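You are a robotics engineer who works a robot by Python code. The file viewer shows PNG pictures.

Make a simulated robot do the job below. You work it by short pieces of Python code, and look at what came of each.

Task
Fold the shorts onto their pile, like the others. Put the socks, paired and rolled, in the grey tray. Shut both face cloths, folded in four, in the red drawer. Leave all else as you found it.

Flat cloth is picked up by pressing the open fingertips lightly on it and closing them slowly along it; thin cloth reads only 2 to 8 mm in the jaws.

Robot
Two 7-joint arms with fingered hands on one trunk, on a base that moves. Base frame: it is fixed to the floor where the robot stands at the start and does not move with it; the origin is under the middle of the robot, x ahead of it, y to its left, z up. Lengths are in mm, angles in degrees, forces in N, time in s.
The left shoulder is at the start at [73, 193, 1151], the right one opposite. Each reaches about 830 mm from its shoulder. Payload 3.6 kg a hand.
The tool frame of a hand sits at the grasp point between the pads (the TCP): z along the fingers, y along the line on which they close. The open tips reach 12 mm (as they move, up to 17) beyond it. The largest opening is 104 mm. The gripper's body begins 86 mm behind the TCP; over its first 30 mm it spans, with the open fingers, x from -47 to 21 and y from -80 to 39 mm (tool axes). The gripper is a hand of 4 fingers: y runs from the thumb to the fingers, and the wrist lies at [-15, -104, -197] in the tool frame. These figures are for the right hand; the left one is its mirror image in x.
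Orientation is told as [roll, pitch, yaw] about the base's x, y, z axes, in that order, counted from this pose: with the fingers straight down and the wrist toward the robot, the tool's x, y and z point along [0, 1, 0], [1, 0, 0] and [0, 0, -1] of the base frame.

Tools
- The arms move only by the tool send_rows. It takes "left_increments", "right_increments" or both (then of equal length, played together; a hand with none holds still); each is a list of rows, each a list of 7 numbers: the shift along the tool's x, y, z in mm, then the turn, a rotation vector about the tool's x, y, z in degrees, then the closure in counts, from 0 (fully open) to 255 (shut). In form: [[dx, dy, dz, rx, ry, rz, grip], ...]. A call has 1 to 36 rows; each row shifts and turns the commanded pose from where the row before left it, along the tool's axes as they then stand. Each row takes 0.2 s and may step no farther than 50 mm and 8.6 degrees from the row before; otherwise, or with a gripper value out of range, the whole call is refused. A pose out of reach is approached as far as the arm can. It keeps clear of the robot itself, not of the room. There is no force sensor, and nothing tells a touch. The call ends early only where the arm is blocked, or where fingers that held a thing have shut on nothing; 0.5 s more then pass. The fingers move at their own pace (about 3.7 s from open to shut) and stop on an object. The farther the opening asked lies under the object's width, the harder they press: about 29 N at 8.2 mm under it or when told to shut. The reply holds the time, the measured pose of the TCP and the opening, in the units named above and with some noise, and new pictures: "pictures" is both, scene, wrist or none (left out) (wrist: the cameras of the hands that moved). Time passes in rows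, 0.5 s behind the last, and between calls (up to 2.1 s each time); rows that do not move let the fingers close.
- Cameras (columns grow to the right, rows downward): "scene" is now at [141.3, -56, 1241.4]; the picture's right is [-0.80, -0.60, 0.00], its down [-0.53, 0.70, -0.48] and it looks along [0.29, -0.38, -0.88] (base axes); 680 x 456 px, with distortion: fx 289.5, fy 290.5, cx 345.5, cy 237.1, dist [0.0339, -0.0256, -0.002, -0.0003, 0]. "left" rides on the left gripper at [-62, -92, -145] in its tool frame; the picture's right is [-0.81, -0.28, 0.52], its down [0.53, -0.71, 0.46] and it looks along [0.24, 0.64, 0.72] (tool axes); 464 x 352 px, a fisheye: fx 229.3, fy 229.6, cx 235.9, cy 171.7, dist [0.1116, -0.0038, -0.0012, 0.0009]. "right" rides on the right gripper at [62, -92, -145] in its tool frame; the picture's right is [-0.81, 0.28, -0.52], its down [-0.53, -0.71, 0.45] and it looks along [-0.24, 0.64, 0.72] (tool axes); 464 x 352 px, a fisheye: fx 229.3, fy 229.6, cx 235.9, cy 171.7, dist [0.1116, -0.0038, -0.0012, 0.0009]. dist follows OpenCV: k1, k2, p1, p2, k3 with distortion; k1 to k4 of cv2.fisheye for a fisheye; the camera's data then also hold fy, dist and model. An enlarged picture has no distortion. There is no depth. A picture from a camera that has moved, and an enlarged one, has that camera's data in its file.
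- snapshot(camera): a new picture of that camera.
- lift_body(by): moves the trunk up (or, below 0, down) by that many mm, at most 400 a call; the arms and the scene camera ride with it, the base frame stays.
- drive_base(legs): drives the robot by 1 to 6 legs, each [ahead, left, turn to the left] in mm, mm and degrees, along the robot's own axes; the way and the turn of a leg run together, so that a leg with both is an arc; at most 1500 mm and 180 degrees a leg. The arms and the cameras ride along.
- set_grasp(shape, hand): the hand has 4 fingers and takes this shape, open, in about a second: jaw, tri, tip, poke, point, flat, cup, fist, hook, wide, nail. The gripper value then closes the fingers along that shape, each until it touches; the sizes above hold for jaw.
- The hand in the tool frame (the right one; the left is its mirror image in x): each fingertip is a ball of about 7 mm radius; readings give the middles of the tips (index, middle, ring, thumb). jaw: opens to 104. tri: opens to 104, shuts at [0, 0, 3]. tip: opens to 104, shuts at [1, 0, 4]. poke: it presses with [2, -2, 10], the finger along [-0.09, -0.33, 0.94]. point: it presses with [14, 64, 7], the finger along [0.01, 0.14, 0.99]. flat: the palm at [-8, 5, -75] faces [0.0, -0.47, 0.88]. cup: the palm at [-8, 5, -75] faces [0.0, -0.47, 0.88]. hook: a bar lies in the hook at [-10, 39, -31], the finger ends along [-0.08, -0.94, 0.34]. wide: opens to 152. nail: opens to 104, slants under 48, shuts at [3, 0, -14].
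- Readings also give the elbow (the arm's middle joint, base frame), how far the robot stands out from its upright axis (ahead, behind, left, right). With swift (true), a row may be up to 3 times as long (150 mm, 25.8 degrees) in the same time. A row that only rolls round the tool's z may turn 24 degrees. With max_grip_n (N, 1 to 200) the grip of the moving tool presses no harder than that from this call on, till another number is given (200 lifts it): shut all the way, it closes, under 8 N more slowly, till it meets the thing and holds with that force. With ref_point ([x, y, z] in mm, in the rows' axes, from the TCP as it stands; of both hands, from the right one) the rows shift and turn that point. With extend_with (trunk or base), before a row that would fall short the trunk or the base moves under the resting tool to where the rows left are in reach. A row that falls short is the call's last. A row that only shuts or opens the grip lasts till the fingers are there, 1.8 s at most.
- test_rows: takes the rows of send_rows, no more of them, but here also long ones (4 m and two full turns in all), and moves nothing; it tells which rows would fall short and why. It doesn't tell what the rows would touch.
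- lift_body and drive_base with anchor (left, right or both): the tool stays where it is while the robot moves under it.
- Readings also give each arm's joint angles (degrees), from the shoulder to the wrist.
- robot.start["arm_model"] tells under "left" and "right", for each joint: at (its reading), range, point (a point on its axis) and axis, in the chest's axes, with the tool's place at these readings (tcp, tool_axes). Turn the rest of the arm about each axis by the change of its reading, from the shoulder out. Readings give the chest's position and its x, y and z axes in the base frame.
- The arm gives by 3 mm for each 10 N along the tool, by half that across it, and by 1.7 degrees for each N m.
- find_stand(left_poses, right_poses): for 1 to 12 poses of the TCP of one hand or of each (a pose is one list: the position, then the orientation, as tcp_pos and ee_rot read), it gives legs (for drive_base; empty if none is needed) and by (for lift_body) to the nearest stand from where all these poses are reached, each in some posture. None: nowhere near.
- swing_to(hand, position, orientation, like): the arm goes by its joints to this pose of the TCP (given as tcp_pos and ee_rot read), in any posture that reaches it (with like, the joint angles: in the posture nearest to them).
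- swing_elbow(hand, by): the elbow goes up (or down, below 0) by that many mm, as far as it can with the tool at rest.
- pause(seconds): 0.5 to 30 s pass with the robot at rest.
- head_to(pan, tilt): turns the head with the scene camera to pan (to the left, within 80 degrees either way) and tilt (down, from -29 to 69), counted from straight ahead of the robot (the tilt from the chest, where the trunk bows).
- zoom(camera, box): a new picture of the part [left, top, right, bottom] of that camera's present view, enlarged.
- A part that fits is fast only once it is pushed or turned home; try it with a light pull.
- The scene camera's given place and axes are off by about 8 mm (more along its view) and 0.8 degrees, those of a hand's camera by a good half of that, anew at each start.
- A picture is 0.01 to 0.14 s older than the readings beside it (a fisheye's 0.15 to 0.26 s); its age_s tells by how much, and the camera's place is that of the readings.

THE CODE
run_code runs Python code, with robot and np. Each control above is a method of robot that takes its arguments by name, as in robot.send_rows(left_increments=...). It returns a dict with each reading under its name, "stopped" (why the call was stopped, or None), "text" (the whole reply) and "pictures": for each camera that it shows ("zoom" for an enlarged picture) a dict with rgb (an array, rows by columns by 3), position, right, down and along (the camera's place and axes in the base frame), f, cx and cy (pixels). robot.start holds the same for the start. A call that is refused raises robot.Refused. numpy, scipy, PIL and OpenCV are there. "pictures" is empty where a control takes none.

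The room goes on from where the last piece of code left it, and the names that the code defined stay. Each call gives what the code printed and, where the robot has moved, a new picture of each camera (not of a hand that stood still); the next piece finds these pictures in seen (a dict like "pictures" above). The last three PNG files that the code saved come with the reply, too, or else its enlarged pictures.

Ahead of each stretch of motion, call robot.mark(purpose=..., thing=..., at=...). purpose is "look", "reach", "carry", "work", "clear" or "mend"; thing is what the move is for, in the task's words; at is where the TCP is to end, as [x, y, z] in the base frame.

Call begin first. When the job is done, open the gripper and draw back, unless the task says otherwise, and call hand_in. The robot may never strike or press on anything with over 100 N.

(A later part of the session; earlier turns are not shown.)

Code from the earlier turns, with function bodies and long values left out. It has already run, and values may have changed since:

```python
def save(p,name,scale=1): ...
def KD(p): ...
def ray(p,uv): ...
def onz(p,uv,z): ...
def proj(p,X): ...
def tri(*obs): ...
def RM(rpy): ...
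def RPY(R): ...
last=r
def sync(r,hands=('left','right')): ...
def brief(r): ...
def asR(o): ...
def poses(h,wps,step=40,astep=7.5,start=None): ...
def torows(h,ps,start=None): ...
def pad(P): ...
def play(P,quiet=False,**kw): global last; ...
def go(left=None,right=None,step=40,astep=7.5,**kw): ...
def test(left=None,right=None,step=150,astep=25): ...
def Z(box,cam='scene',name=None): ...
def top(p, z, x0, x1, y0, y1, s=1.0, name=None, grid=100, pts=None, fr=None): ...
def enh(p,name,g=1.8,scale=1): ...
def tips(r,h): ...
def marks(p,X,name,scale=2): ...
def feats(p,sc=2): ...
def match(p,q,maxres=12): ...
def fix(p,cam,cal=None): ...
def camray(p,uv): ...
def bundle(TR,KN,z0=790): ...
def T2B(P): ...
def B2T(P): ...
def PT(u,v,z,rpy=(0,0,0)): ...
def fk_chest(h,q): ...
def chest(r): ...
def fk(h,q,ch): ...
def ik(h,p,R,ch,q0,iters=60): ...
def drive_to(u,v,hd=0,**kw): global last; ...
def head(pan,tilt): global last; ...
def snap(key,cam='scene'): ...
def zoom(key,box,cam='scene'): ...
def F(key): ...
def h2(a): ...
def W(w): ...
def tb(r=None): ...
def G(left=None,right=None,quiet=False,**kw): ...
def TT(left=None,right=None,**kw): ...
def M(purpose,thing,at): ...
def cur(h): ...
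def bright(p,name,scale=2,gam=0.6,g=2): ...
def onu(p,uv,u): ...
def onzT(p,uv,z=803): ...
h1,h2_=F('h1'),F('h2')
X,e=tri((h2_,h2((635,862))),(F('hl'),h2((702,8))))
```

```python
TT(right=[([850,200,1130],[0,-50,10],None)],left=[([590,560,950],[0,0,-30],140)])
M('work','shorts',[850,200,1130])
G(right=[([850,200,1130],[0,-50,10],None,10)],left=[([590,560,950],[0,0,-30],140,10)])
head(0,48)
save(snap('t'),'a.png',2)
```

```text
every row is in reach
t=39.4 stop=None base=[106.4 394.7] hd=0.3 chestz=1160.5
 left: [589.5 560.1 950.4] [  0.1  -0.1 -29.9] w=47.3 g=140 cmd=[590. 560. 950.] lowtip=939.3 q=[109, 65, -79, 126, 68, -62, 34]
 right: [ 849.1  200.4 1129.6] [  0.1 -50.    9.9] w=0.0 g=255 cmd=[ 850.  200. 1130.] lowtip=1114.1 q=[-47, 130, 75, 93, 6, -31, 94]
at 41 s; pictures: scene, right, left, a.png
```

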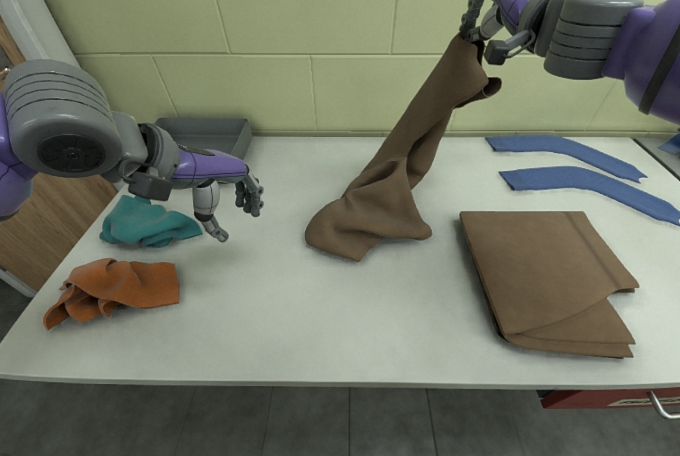

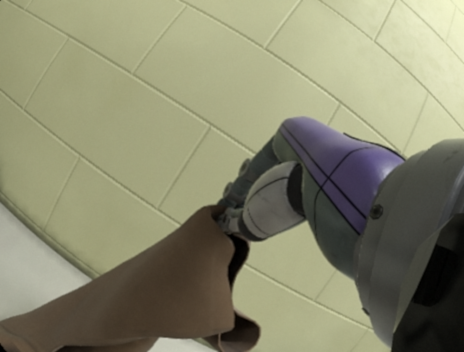

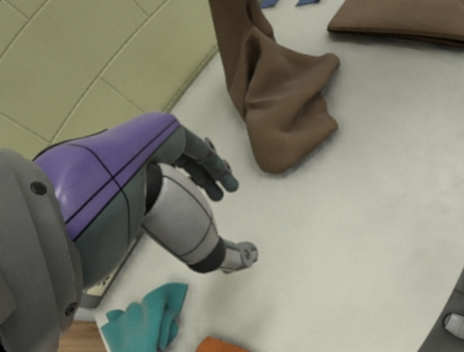

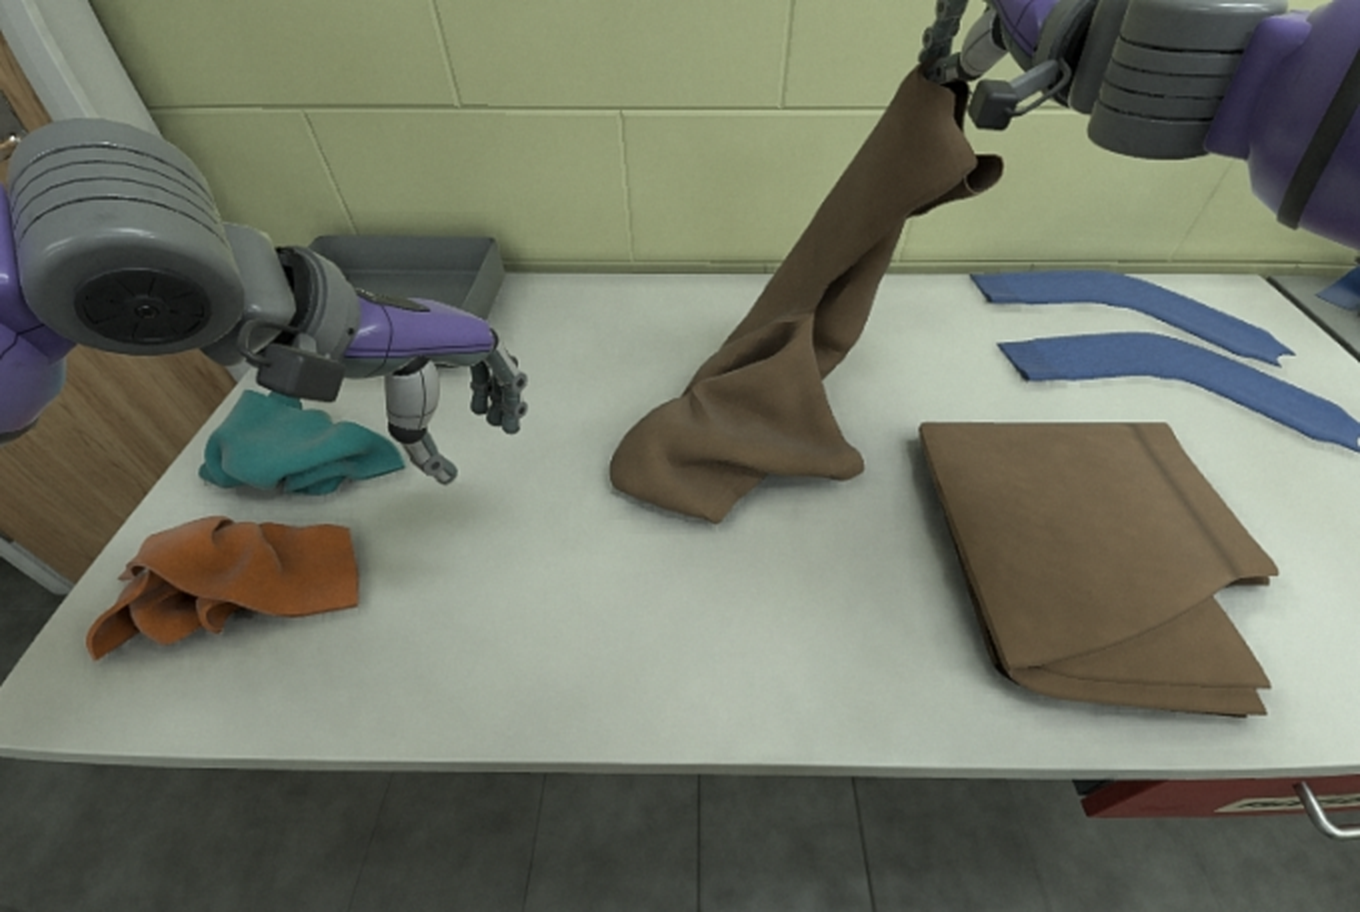

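```python
bright(zoom('i1',[295,150,445,270]),'z1.png')
bright(zoom('i2',[220,20,360,185],'left'),'z2.png')
print(onzT(F('t'),(359,260.5),805))
```

```text
[629.4 371.1 805. ]
at 41 s; pictures: z1.png, z2.png
```

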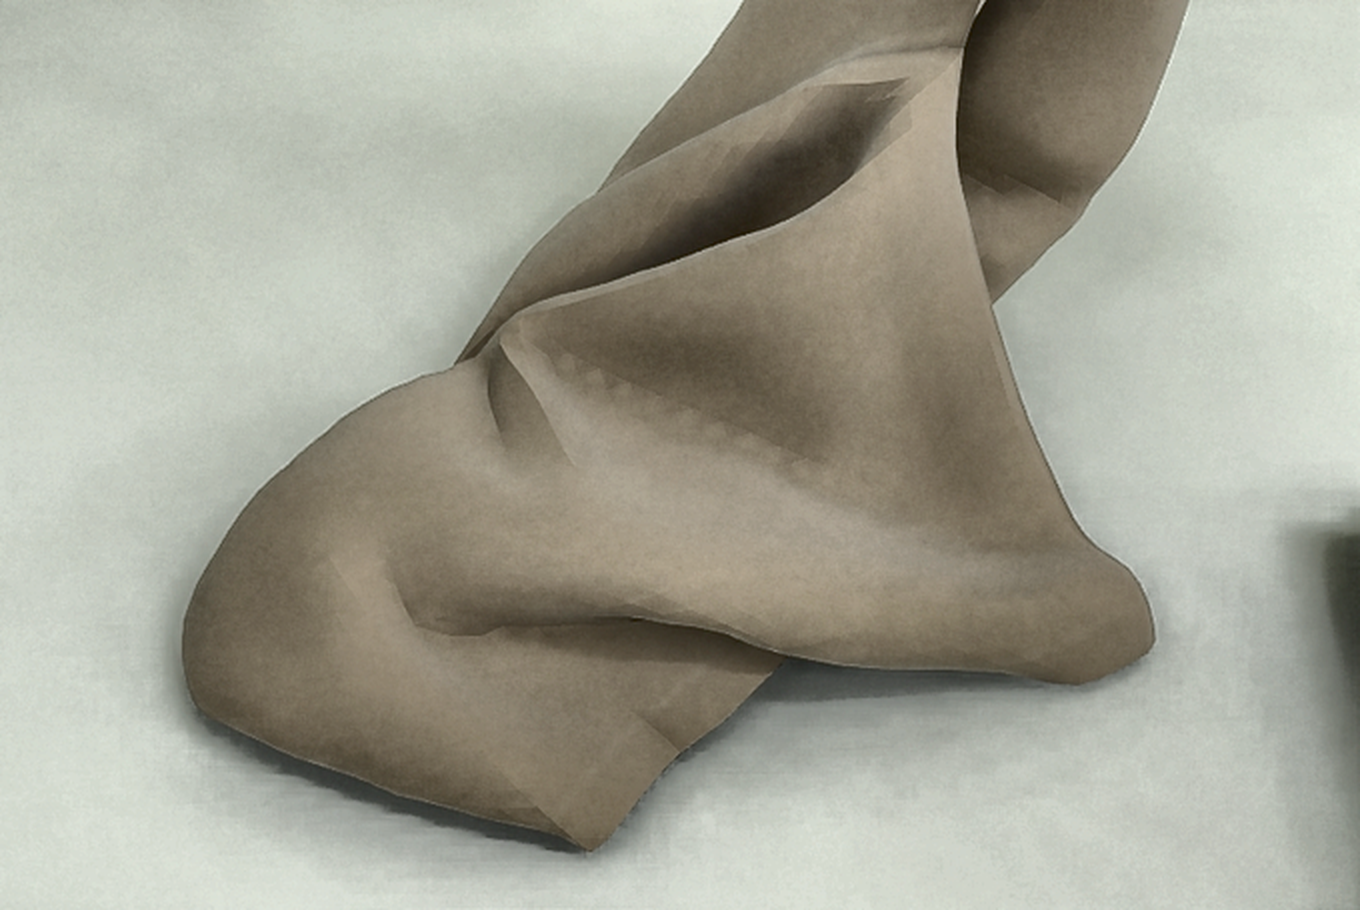

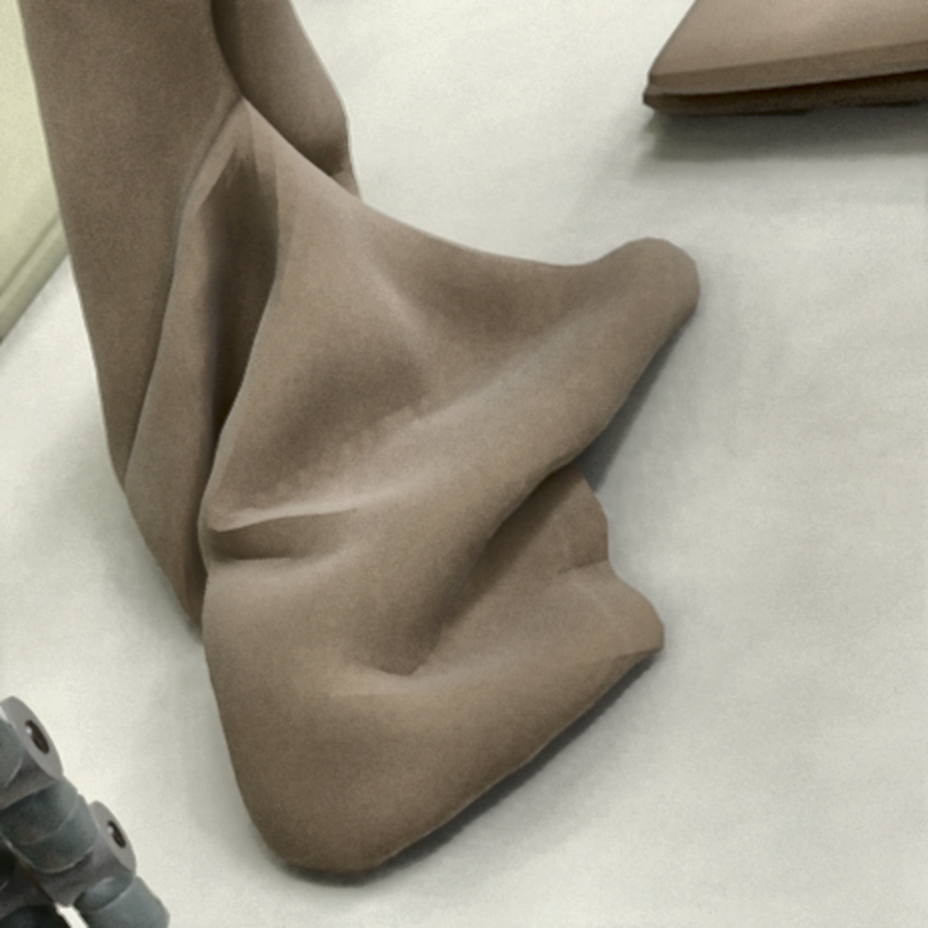

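```python
M('reach','shorts',[645,386,816])
G(left=[([640,400,890],[0,0,-17],140),([645,386,850],None,None,2),([645,386,824],None,None,2),([645,386,816],None,None,2)])
bright(zoom('t',[140,110,330,290],'left'),'z1.png',1.5)
G(left=[(None,None,255),([645,386,814],None,None,1)])
bright(zoom('t',[140,110,330,290],'left'),'z2.png',1.5)
print(last['left_fingertips'])
```

```text
t=43.3 stop=None base=[106.4 394.7] hd=0.3 chestz=1162.1
 left: [645.1 385.4 816.9] [  0.1  -0.1 -17.1] w=47.3 g=140 cmd=[645. 386. 816.] lowtip=805.8 q=[97, 27, -88, 102, 35, -69, 66]
 right: [ 849.3  199.9 1129.5] [  0.1 -50.    9.9] w=0.0 g=255 cmd=[ 850.  200. 1130.] lowtip=1114.0 q=[-47, 130, 75, 93, 6, -31, 94]
t=46.5 stop=None base=[106.5 394.6] hd=0.3 chestz=1162.1
 left: [645.1 384.6 816.4] [  0.1  -0.1 -17.2] w=0.0 g=255 cmd=[645. 386. 814.] lowtip=803.8 q=[97, 26, -88, 102, 35, -69, 66]
 right: [ 848.9  199.7 1129.5] [  0.1 -50.    9.9] w=0.0 g=255 cmd=[ 850.  200. 1130.] lowtip=1114.0 q=[-47, 130, 75, 93, 6, -31, 94]
[[-5.9, 2.9, 3.8], [11.9, 1.8, 5.6], [26.8, 0.3, 1.2], [1.0, -10.6, 5.0]]
at 47 s; pictures: scene, left, z1.png, z2.png
```

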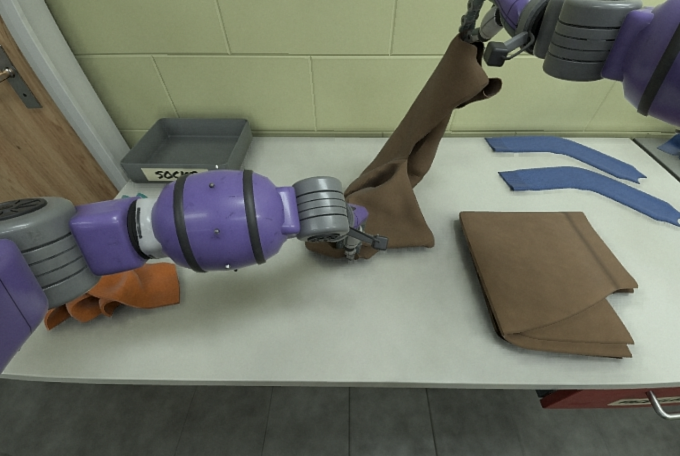

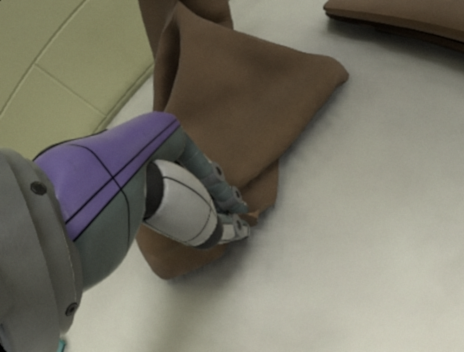

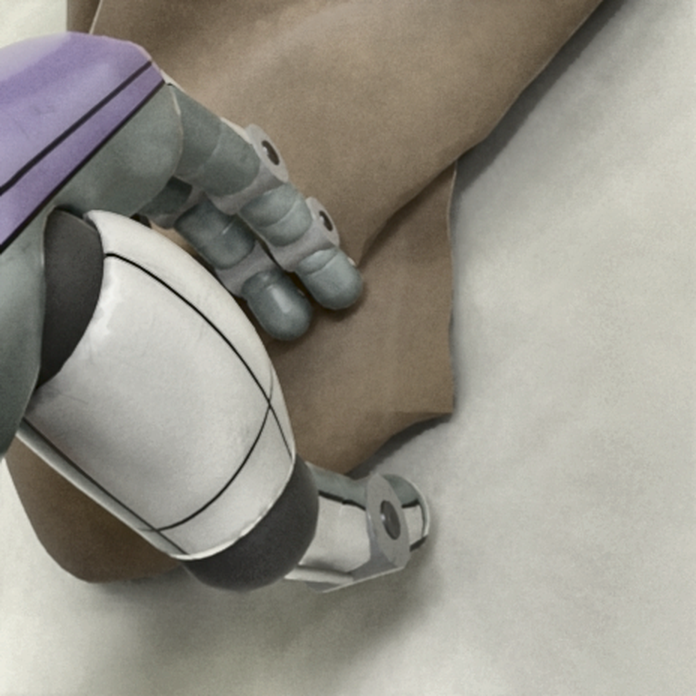

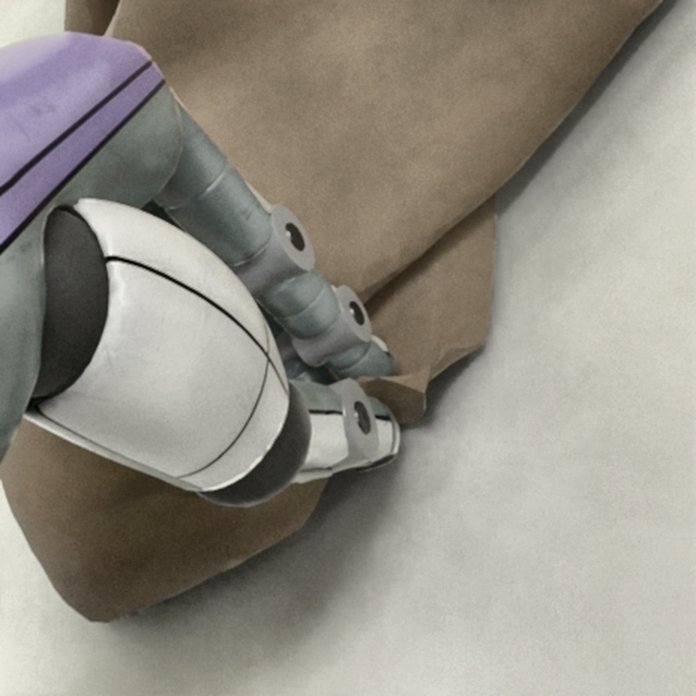

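```python
L=[([645,386,840],None,None,2),([690,520,1060],[0,-25,-20],None,9),([730,630,1290],[0,-55,-20],None,9)]
Rr=[(None,None,None,2),([790,190,1200],[0,-52,15],None,9),([730,180,1290],[0,-55,20],None,9)]
t=TT(left=L,right=Rr)
if 'every row' in t['text']:
    M('work','shorts',[730,630,1290])
    G(left=L,right=Rr)
    head(0,25)
    save(snap('t'),'a.png',2)
```

```text
every row is in reach
t=51.9 stop=None base=[106.5 394.6] hd=0.3 chestz=1161.0
 left: [ 729.7  629.6 1290.1] [ -0.3 -55.2 -19.6] w=0.0 g=255 cmd=[ 730.  630. 1290.] lowtip=1272.8 q=[123, 68, -63, 107, 58, -34, 37]
 right: [ 729.8  180.5 1289.8] [ -0.1 -54.7  20.3] w=0.0 g=255 cmd=[ 730.  180. 1290.] lowtip=1274.2 q=[-10, 115, 59, 109, 44, -21, 68]
at 53 s; pictures: scene, right, left, a.png
```

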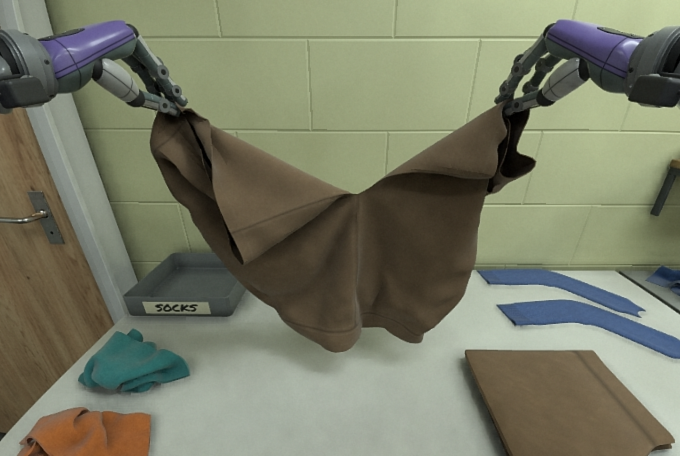

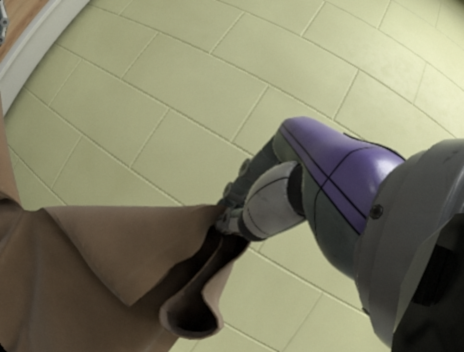

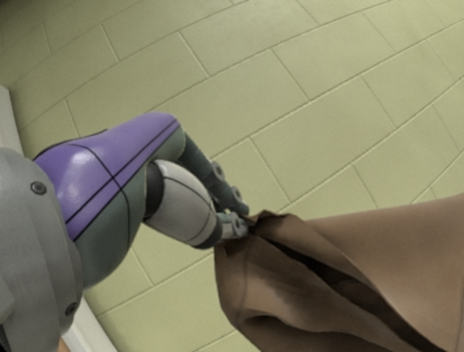

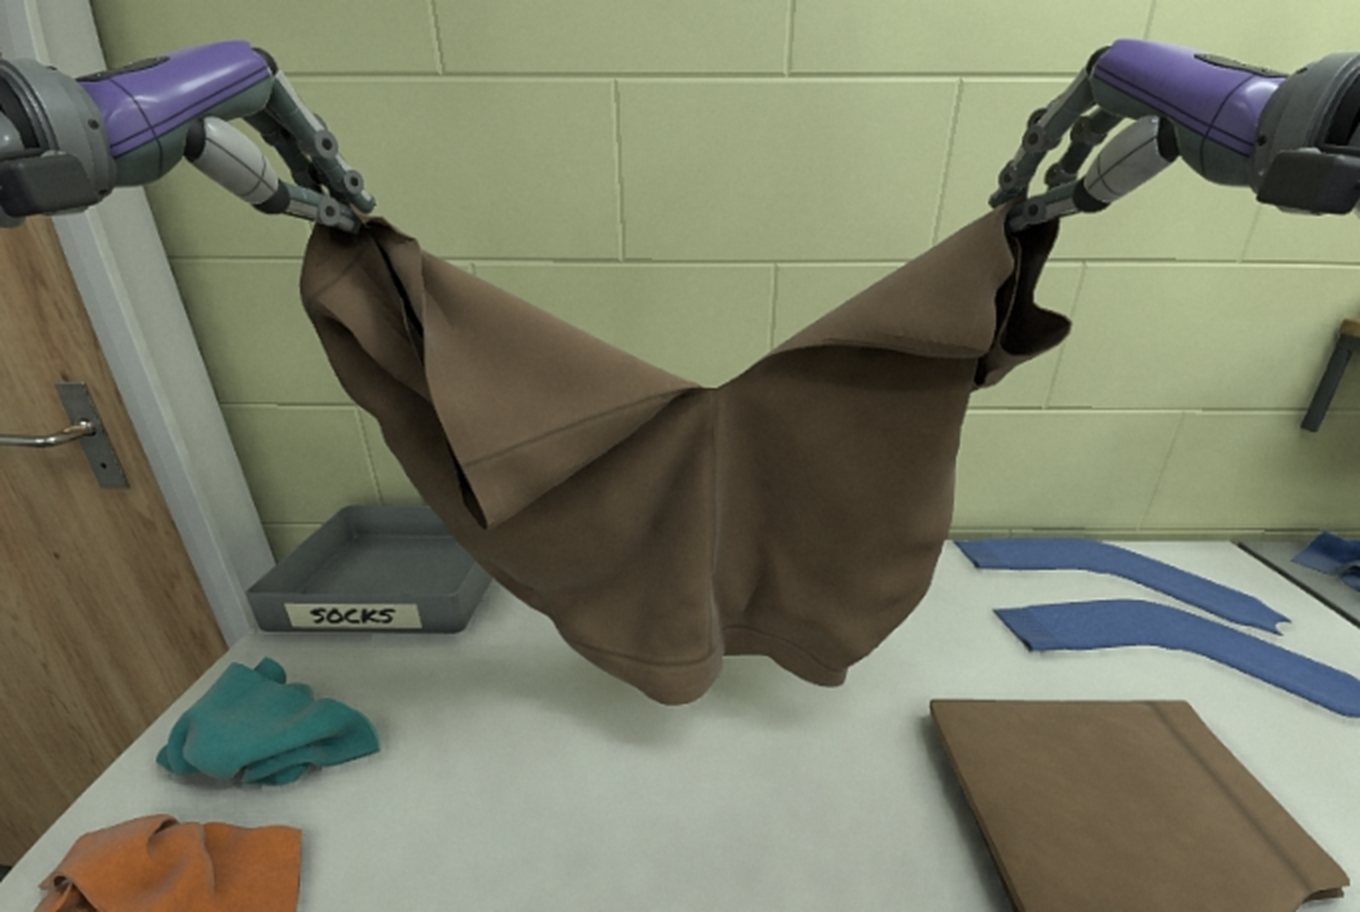

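```python
bright(zoom('j1',[140,95,370,290]),'z1.png')
bright(zoom('j2',[345,90,550,250]),'z2.png')
bright(zoom('j3',[240,210,490,365]),'z3.png')
p=F('t'); 
for n,uv in [('crotch',(357,194)),('waist bottom',(338,352)),('waist r',(417,343))]: print(n,onu(p,uv,735))
```

```text
crotch [ 735.   380.3 1163.6]
waist bottom [735.  412.9 829.3]
waist r [735.  254.3 856.5]
at 55 s; pictures: z1.png, z2.png, z3.png
```

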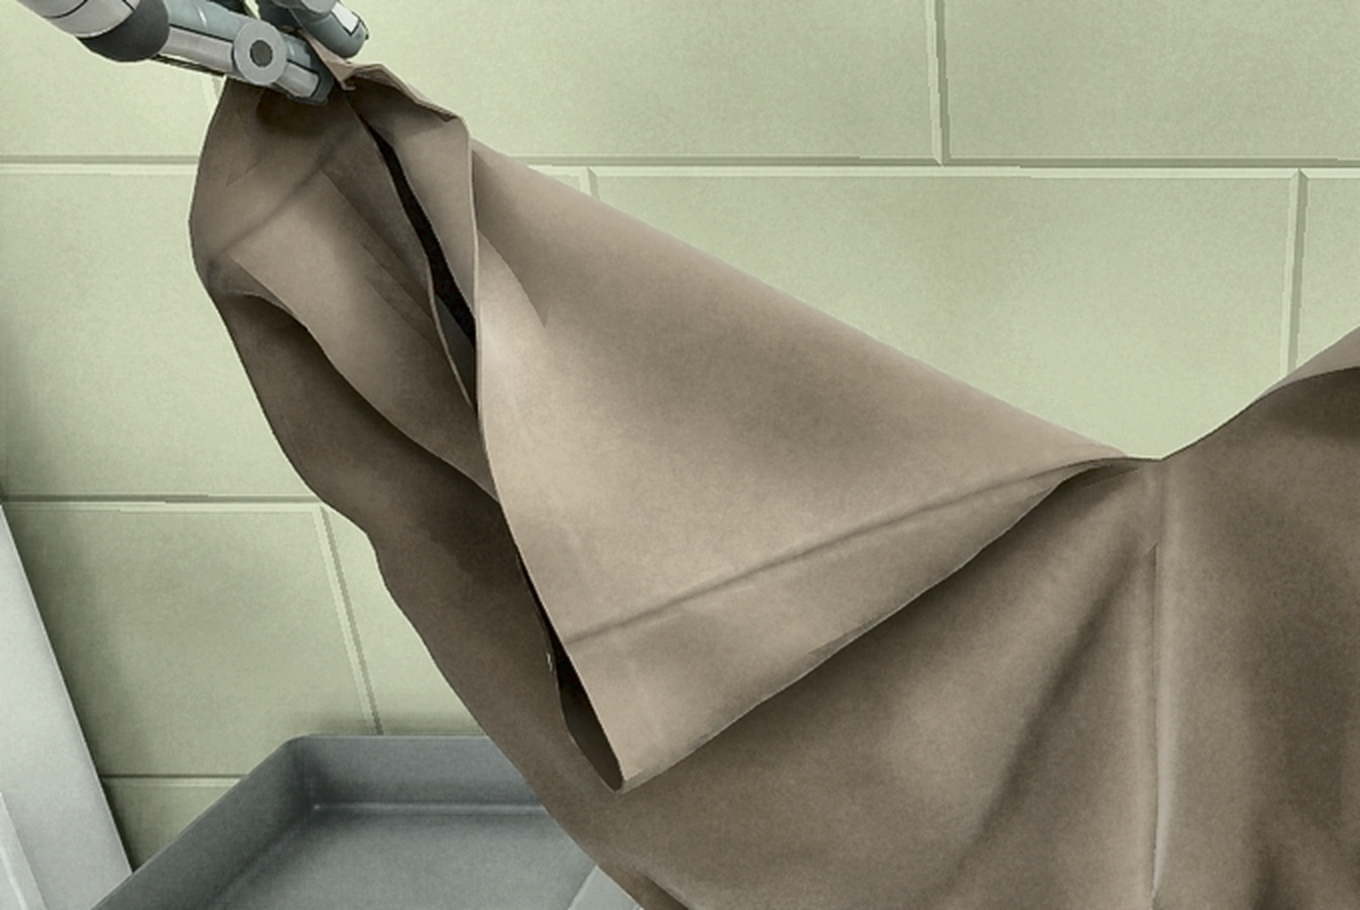

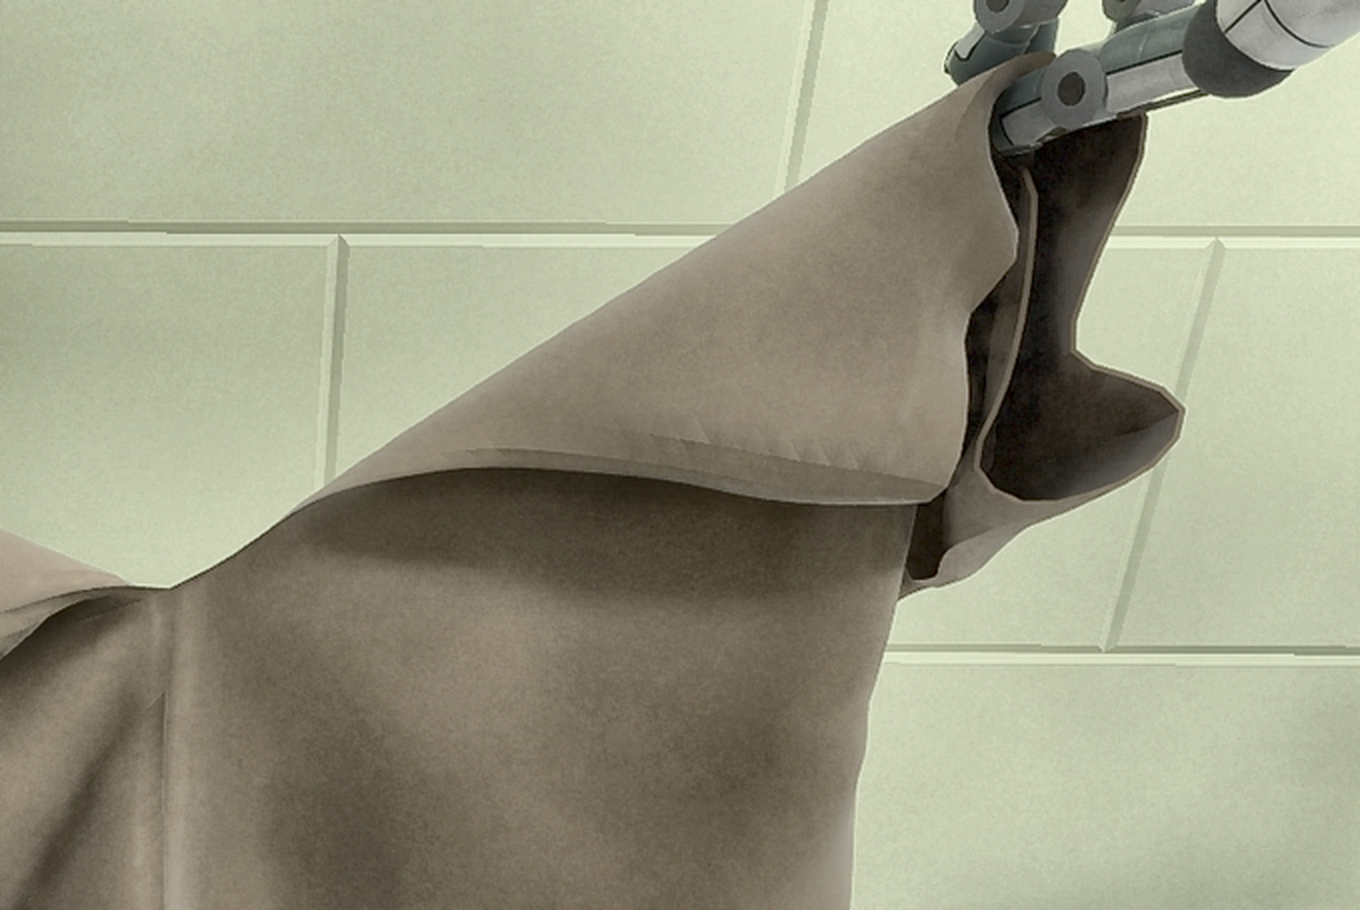

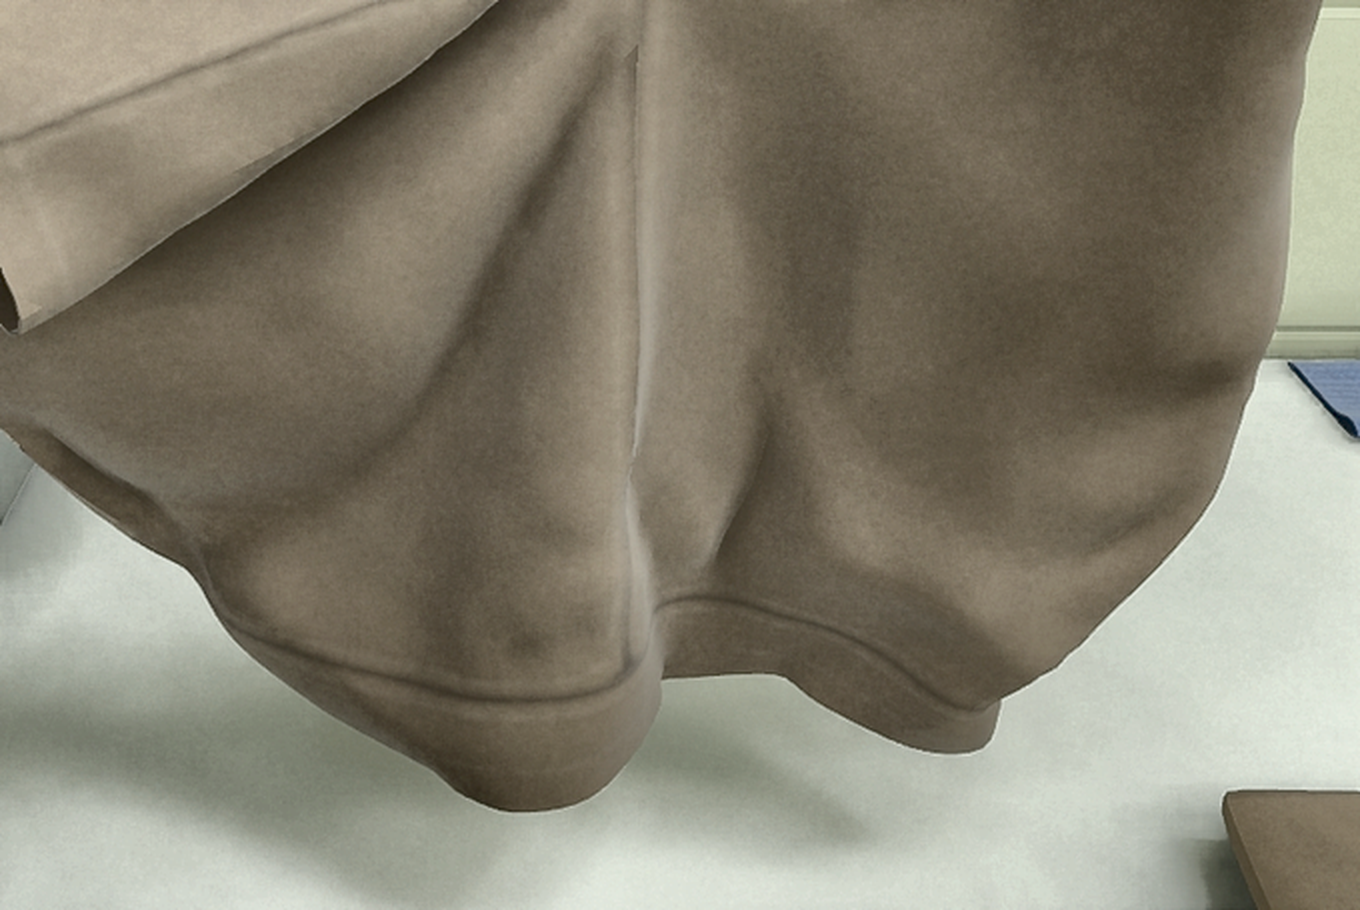

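```python
def sym(path,c=400,hw=225,yaw=20):
    L=[([u,c+hw,z],[0,p,-yaw],None,*n) for u,z,p,*n in path]; R_=[([u,c-hw,z],[0,p,yaw],None,*n) for u,z,p,*n in path]
    return L,R_
for u0 in (500,540):
  for yaw in (20,35):
    L,Rr=sym([(u0,1290,-55),(u0+30,1245,-55),(u0+150,1180,-50),(790,1040,-45),(880,870,-40)],yaw=yaw)
    print(u0,yaw); TT(left=L,right=Rr,step=100)
```

```text
500 20
left hand would fall short: row 3, 4 (row 3: joint 4 at its end (1 is at the shoulder); short by 7.0 mm and 0.0 degrees; another posture of the arm reaches the last pose; with extend_with the robot looks for a place from which the rows are in reach)
right hand would fall short: row 3, 4, 5 (row 3: joint 4 at its end (1 is at the shoulder); short by 17.0 mm and 0.0 degrees; another posture of the arm reaches the last pose; with extend_with the robot looks for a place from which the rows are in reach)
500 35
every row is in reach
540 20
every row is in reach
540 35
every row is in reach
at 55 s; pictures: scene
```

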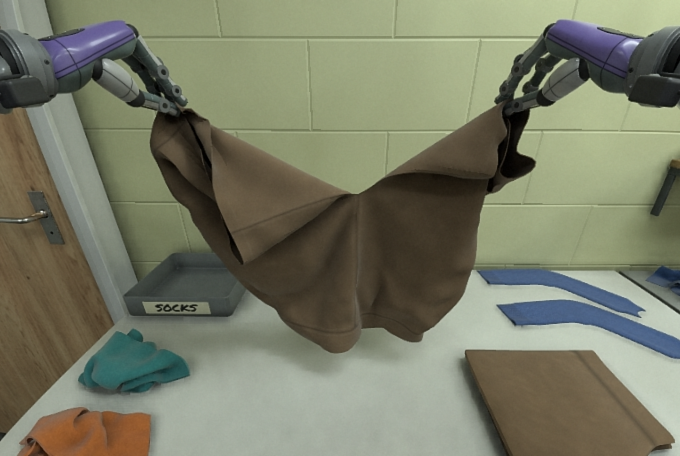

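```python
L,Rr=sym([(500,1290,-55,10),(520,1250,-55,4),(650,1170,-50),(790,1030,-45),(880,880,-40)],c=412,yaw=35)
M('work','shorts',[880,637,880])
G(left=L,right=Rr,step=28)
head(0,55)
save(snap('t'),'a.png',2)
```

```text
t=62.5 stop=None base=[106.5 394.6] hd=0.3 chestz=1161.7
 left: [880.1 636.2 880.9] [  0.3 -40.2 -35.4] w=0.0 g=255 cmd=[880. 637. 880.] lowtip=864.9 q=[90, 27, -46, 28, 135, -41, -91]
 right: [879.7 188.4 880.8] [  0.  -40.1  35.1] w=0.0 g=255 cmd=[880. 187. 880.] lowtip=865.8 q=[82, 22, -19, 39, 99, -42, -76]
at 64 s; pictures: scene, right, left, a.png
```

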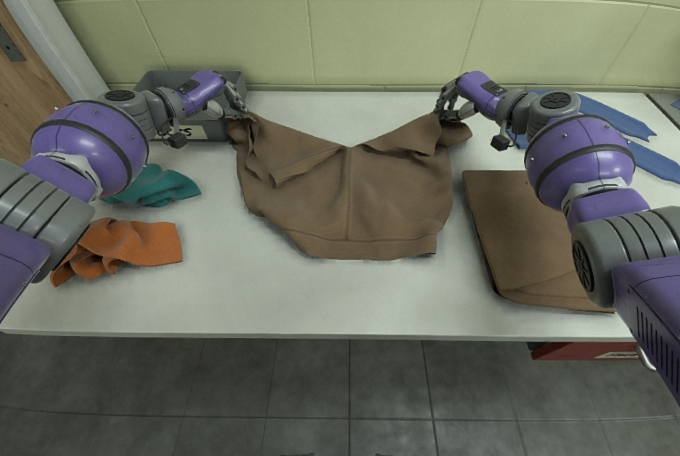

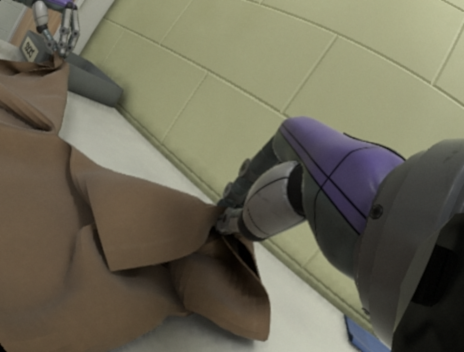

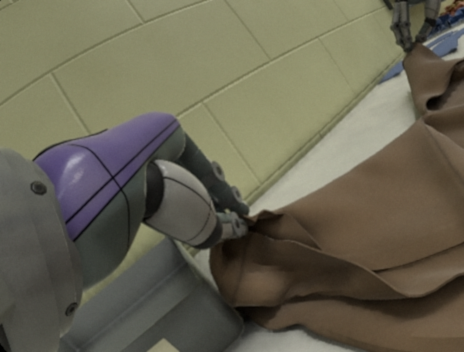

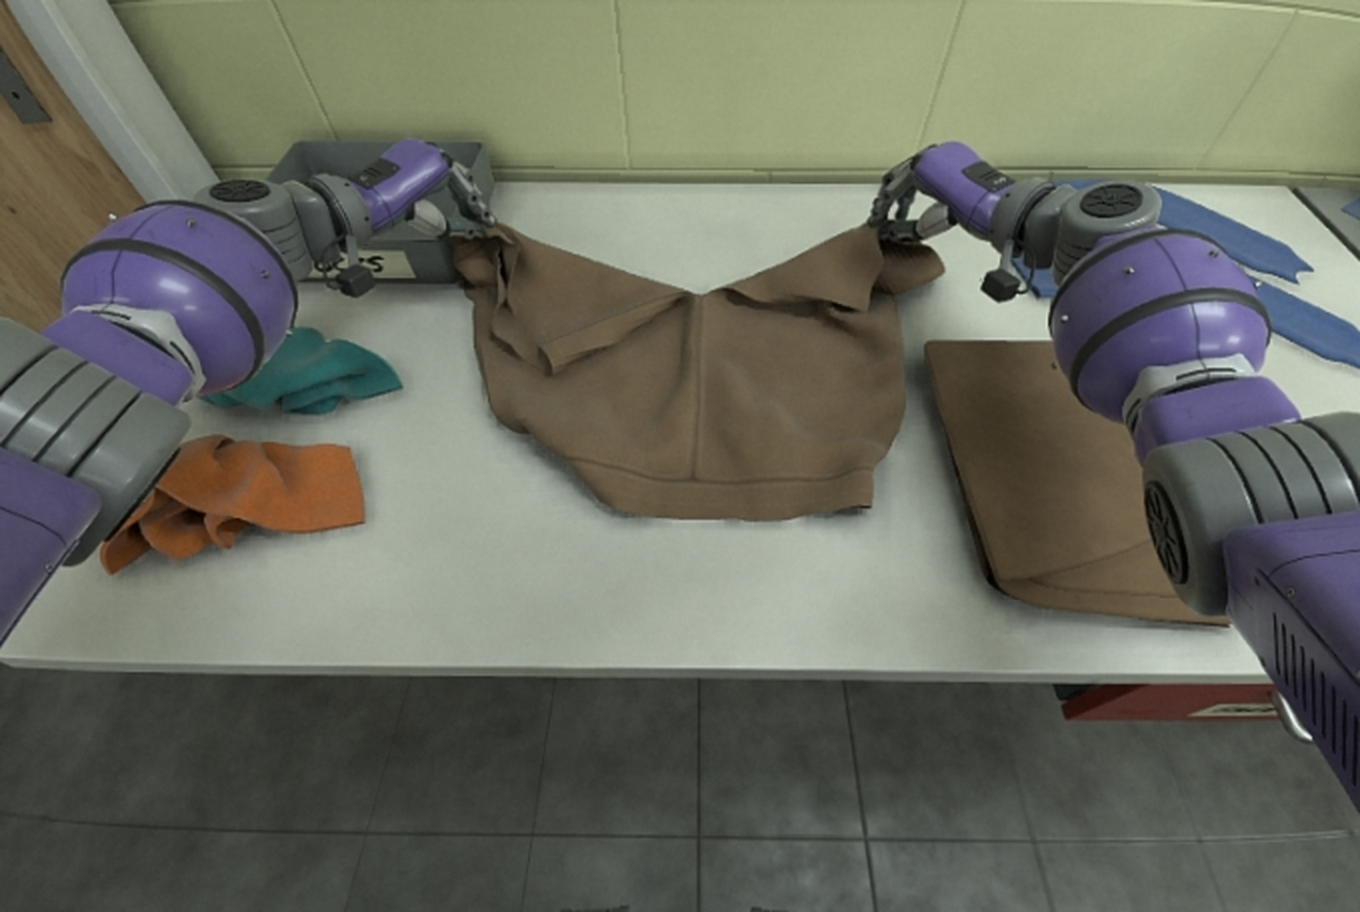

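```python
print(B2T(last['left_elbow']),B2T(last['right_elbow']))
bright(zoom('k1',[230,180,350,270]),'z1.png')
bright(zoom('k2',[360,190,470,270]),'z2.png')
def TOP(p,z,u0,u1,v0,v1,s,name,grid=50,gam=0.7,pts=None):
    q=dict(p); q['rgb']=(255*(p['rgb']/255.)**gam).astype(np.uint8)
    top(q,z,u0,u1,v0,v1,s,name,grid=grid,fr=T2B,pts=pts)
TOP(zoom('k3',[215,100,485,280]),808,500,980,110,730,2,'z3.png')
```

```text
[ 442.7  713.7 1031. ] [432.8  96.4 993. ]
at 64 s; pictures: z1.png, z2.png, z3.png
```

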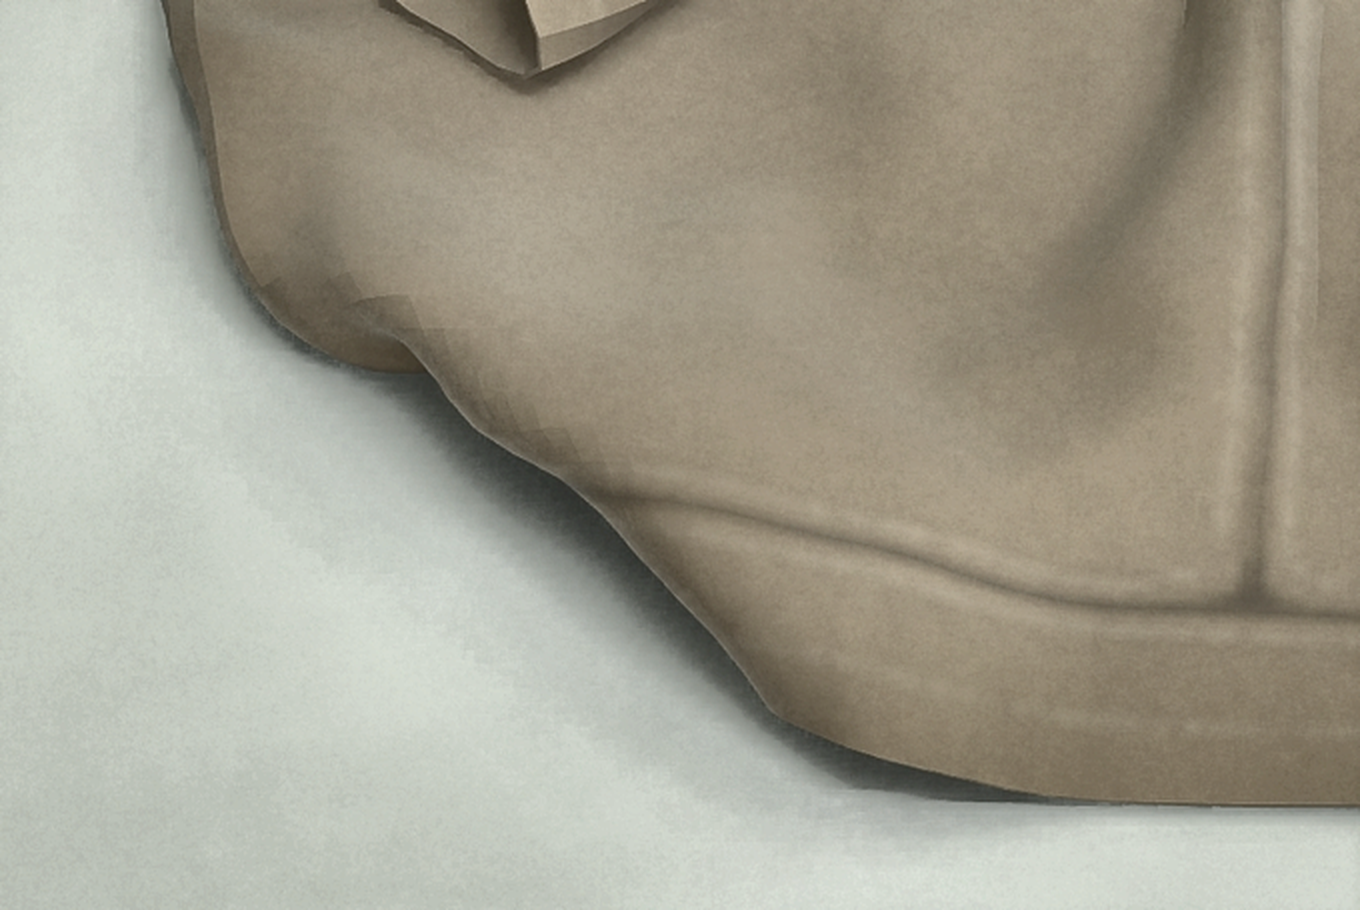

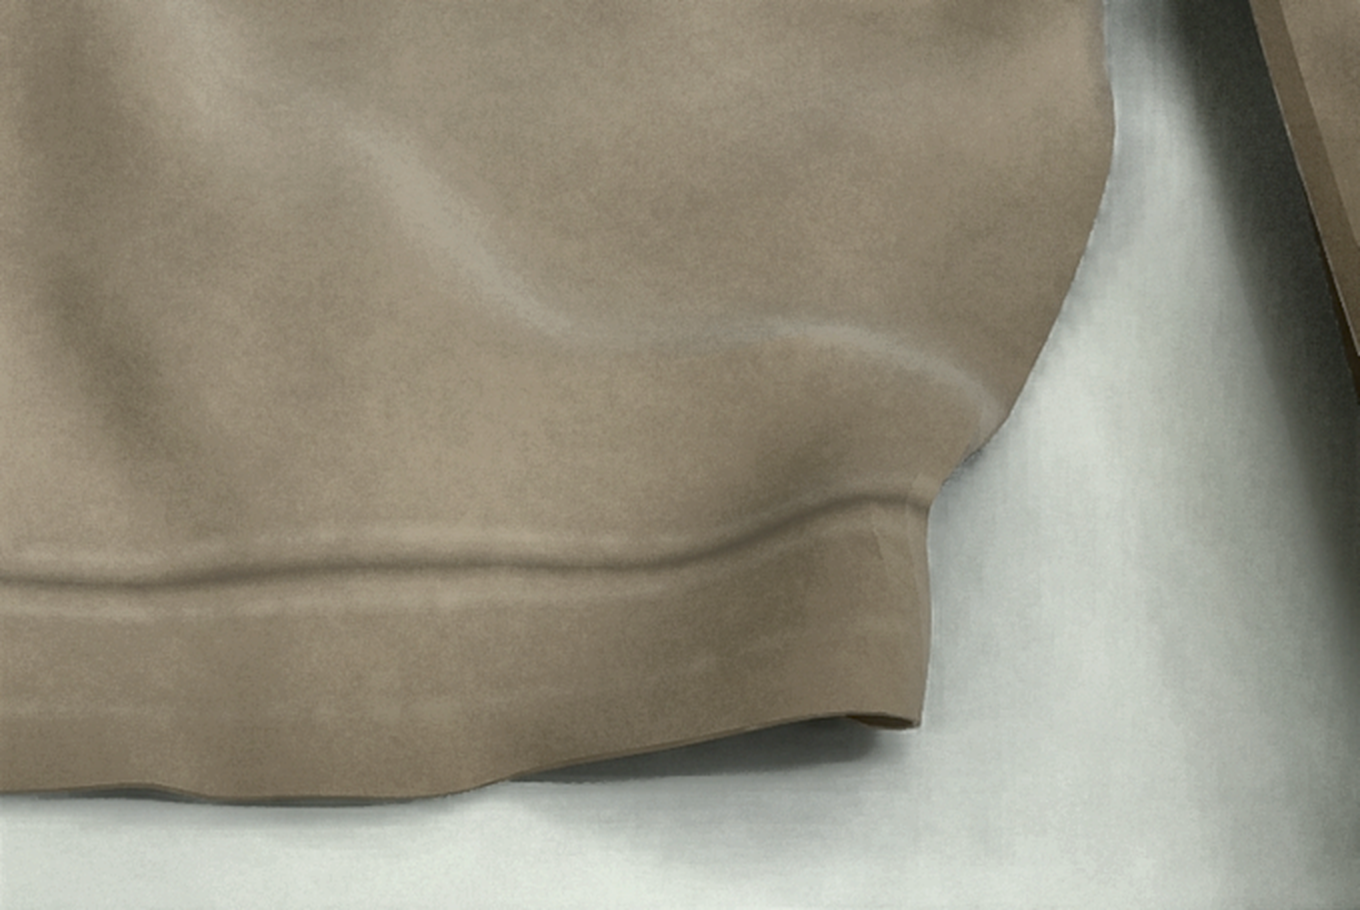

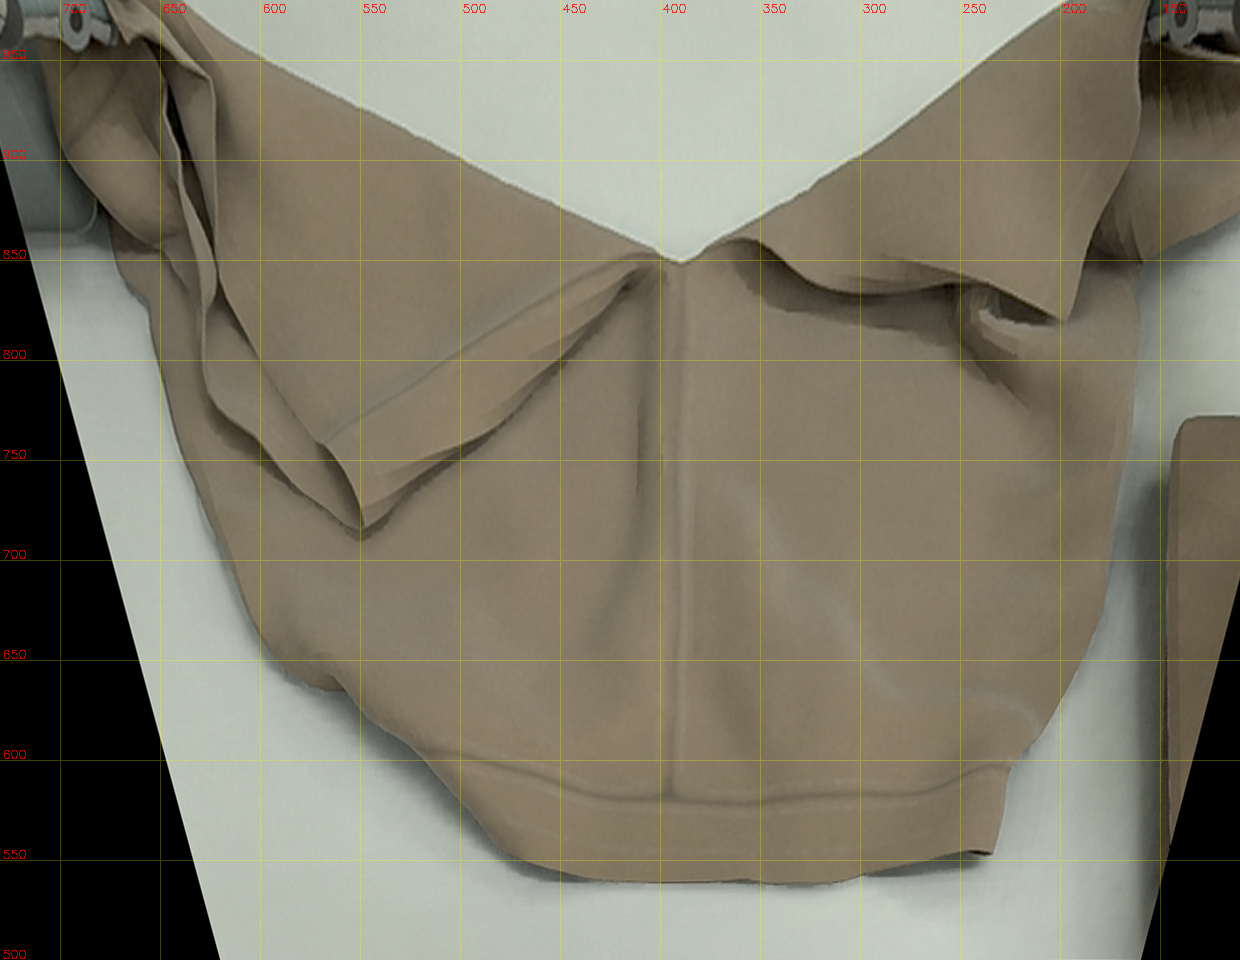

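```python
L=[([850,650,950],[0,-30,-30],None),([600,500,930],[0,0,-20],None),([562,455,870],[0,0,-15],None)]
Rr=[([850,165,950],[0,-30,40],None),([610,220,930],[0,0,75],None),([570,243,870],[0,0,90],None)]
t=TT(left=L+[([562,455,816],None,None)],right=Rr+[([570,243,816],None,None)],step=80)
```

```text
every row is in reach
at 64 s; pictures: scene
```

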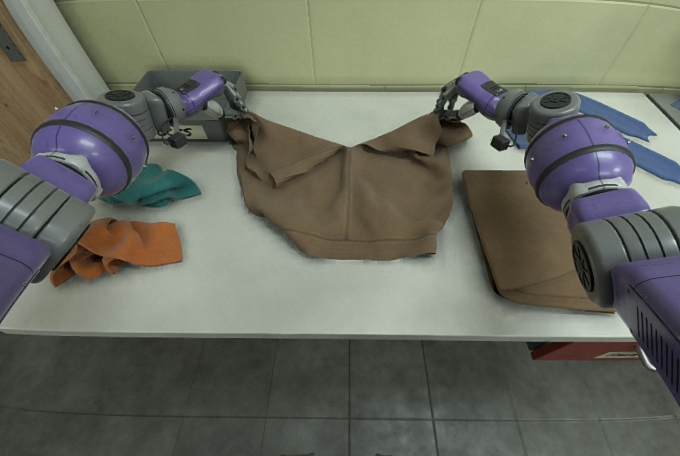

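```python
M('clear','shorts',[850,650,950])
G(left=[(None,None,140)],right=[(None,None,140)],quiet=True)
G(left=L[:1],right=Rr[:1],step=25)
save(snap('t'),'a.png',2)
```

```text
t=66.4 stop=None base=[106.5 394.6] hd=0.3 chestz=1161.6
 left: [850.  649.9 950.1] [ -0.2 -30.1 -30. ] w=45.8 g=140 cmd=[850. 650. 950.] lowtip=924.1 q=[104, 47, -78, 62, 120, -25, -43]
 right: [849.  166.1 950.2] [  0.3 -29.9  40. ] w=46.4 g=140 cmd=[850. 165. 950.] lowtip=925.1 q=[88, 33, -31, 53, 91, -52, -51]
at 66 s; pictures: scene, right, left, a.png
```

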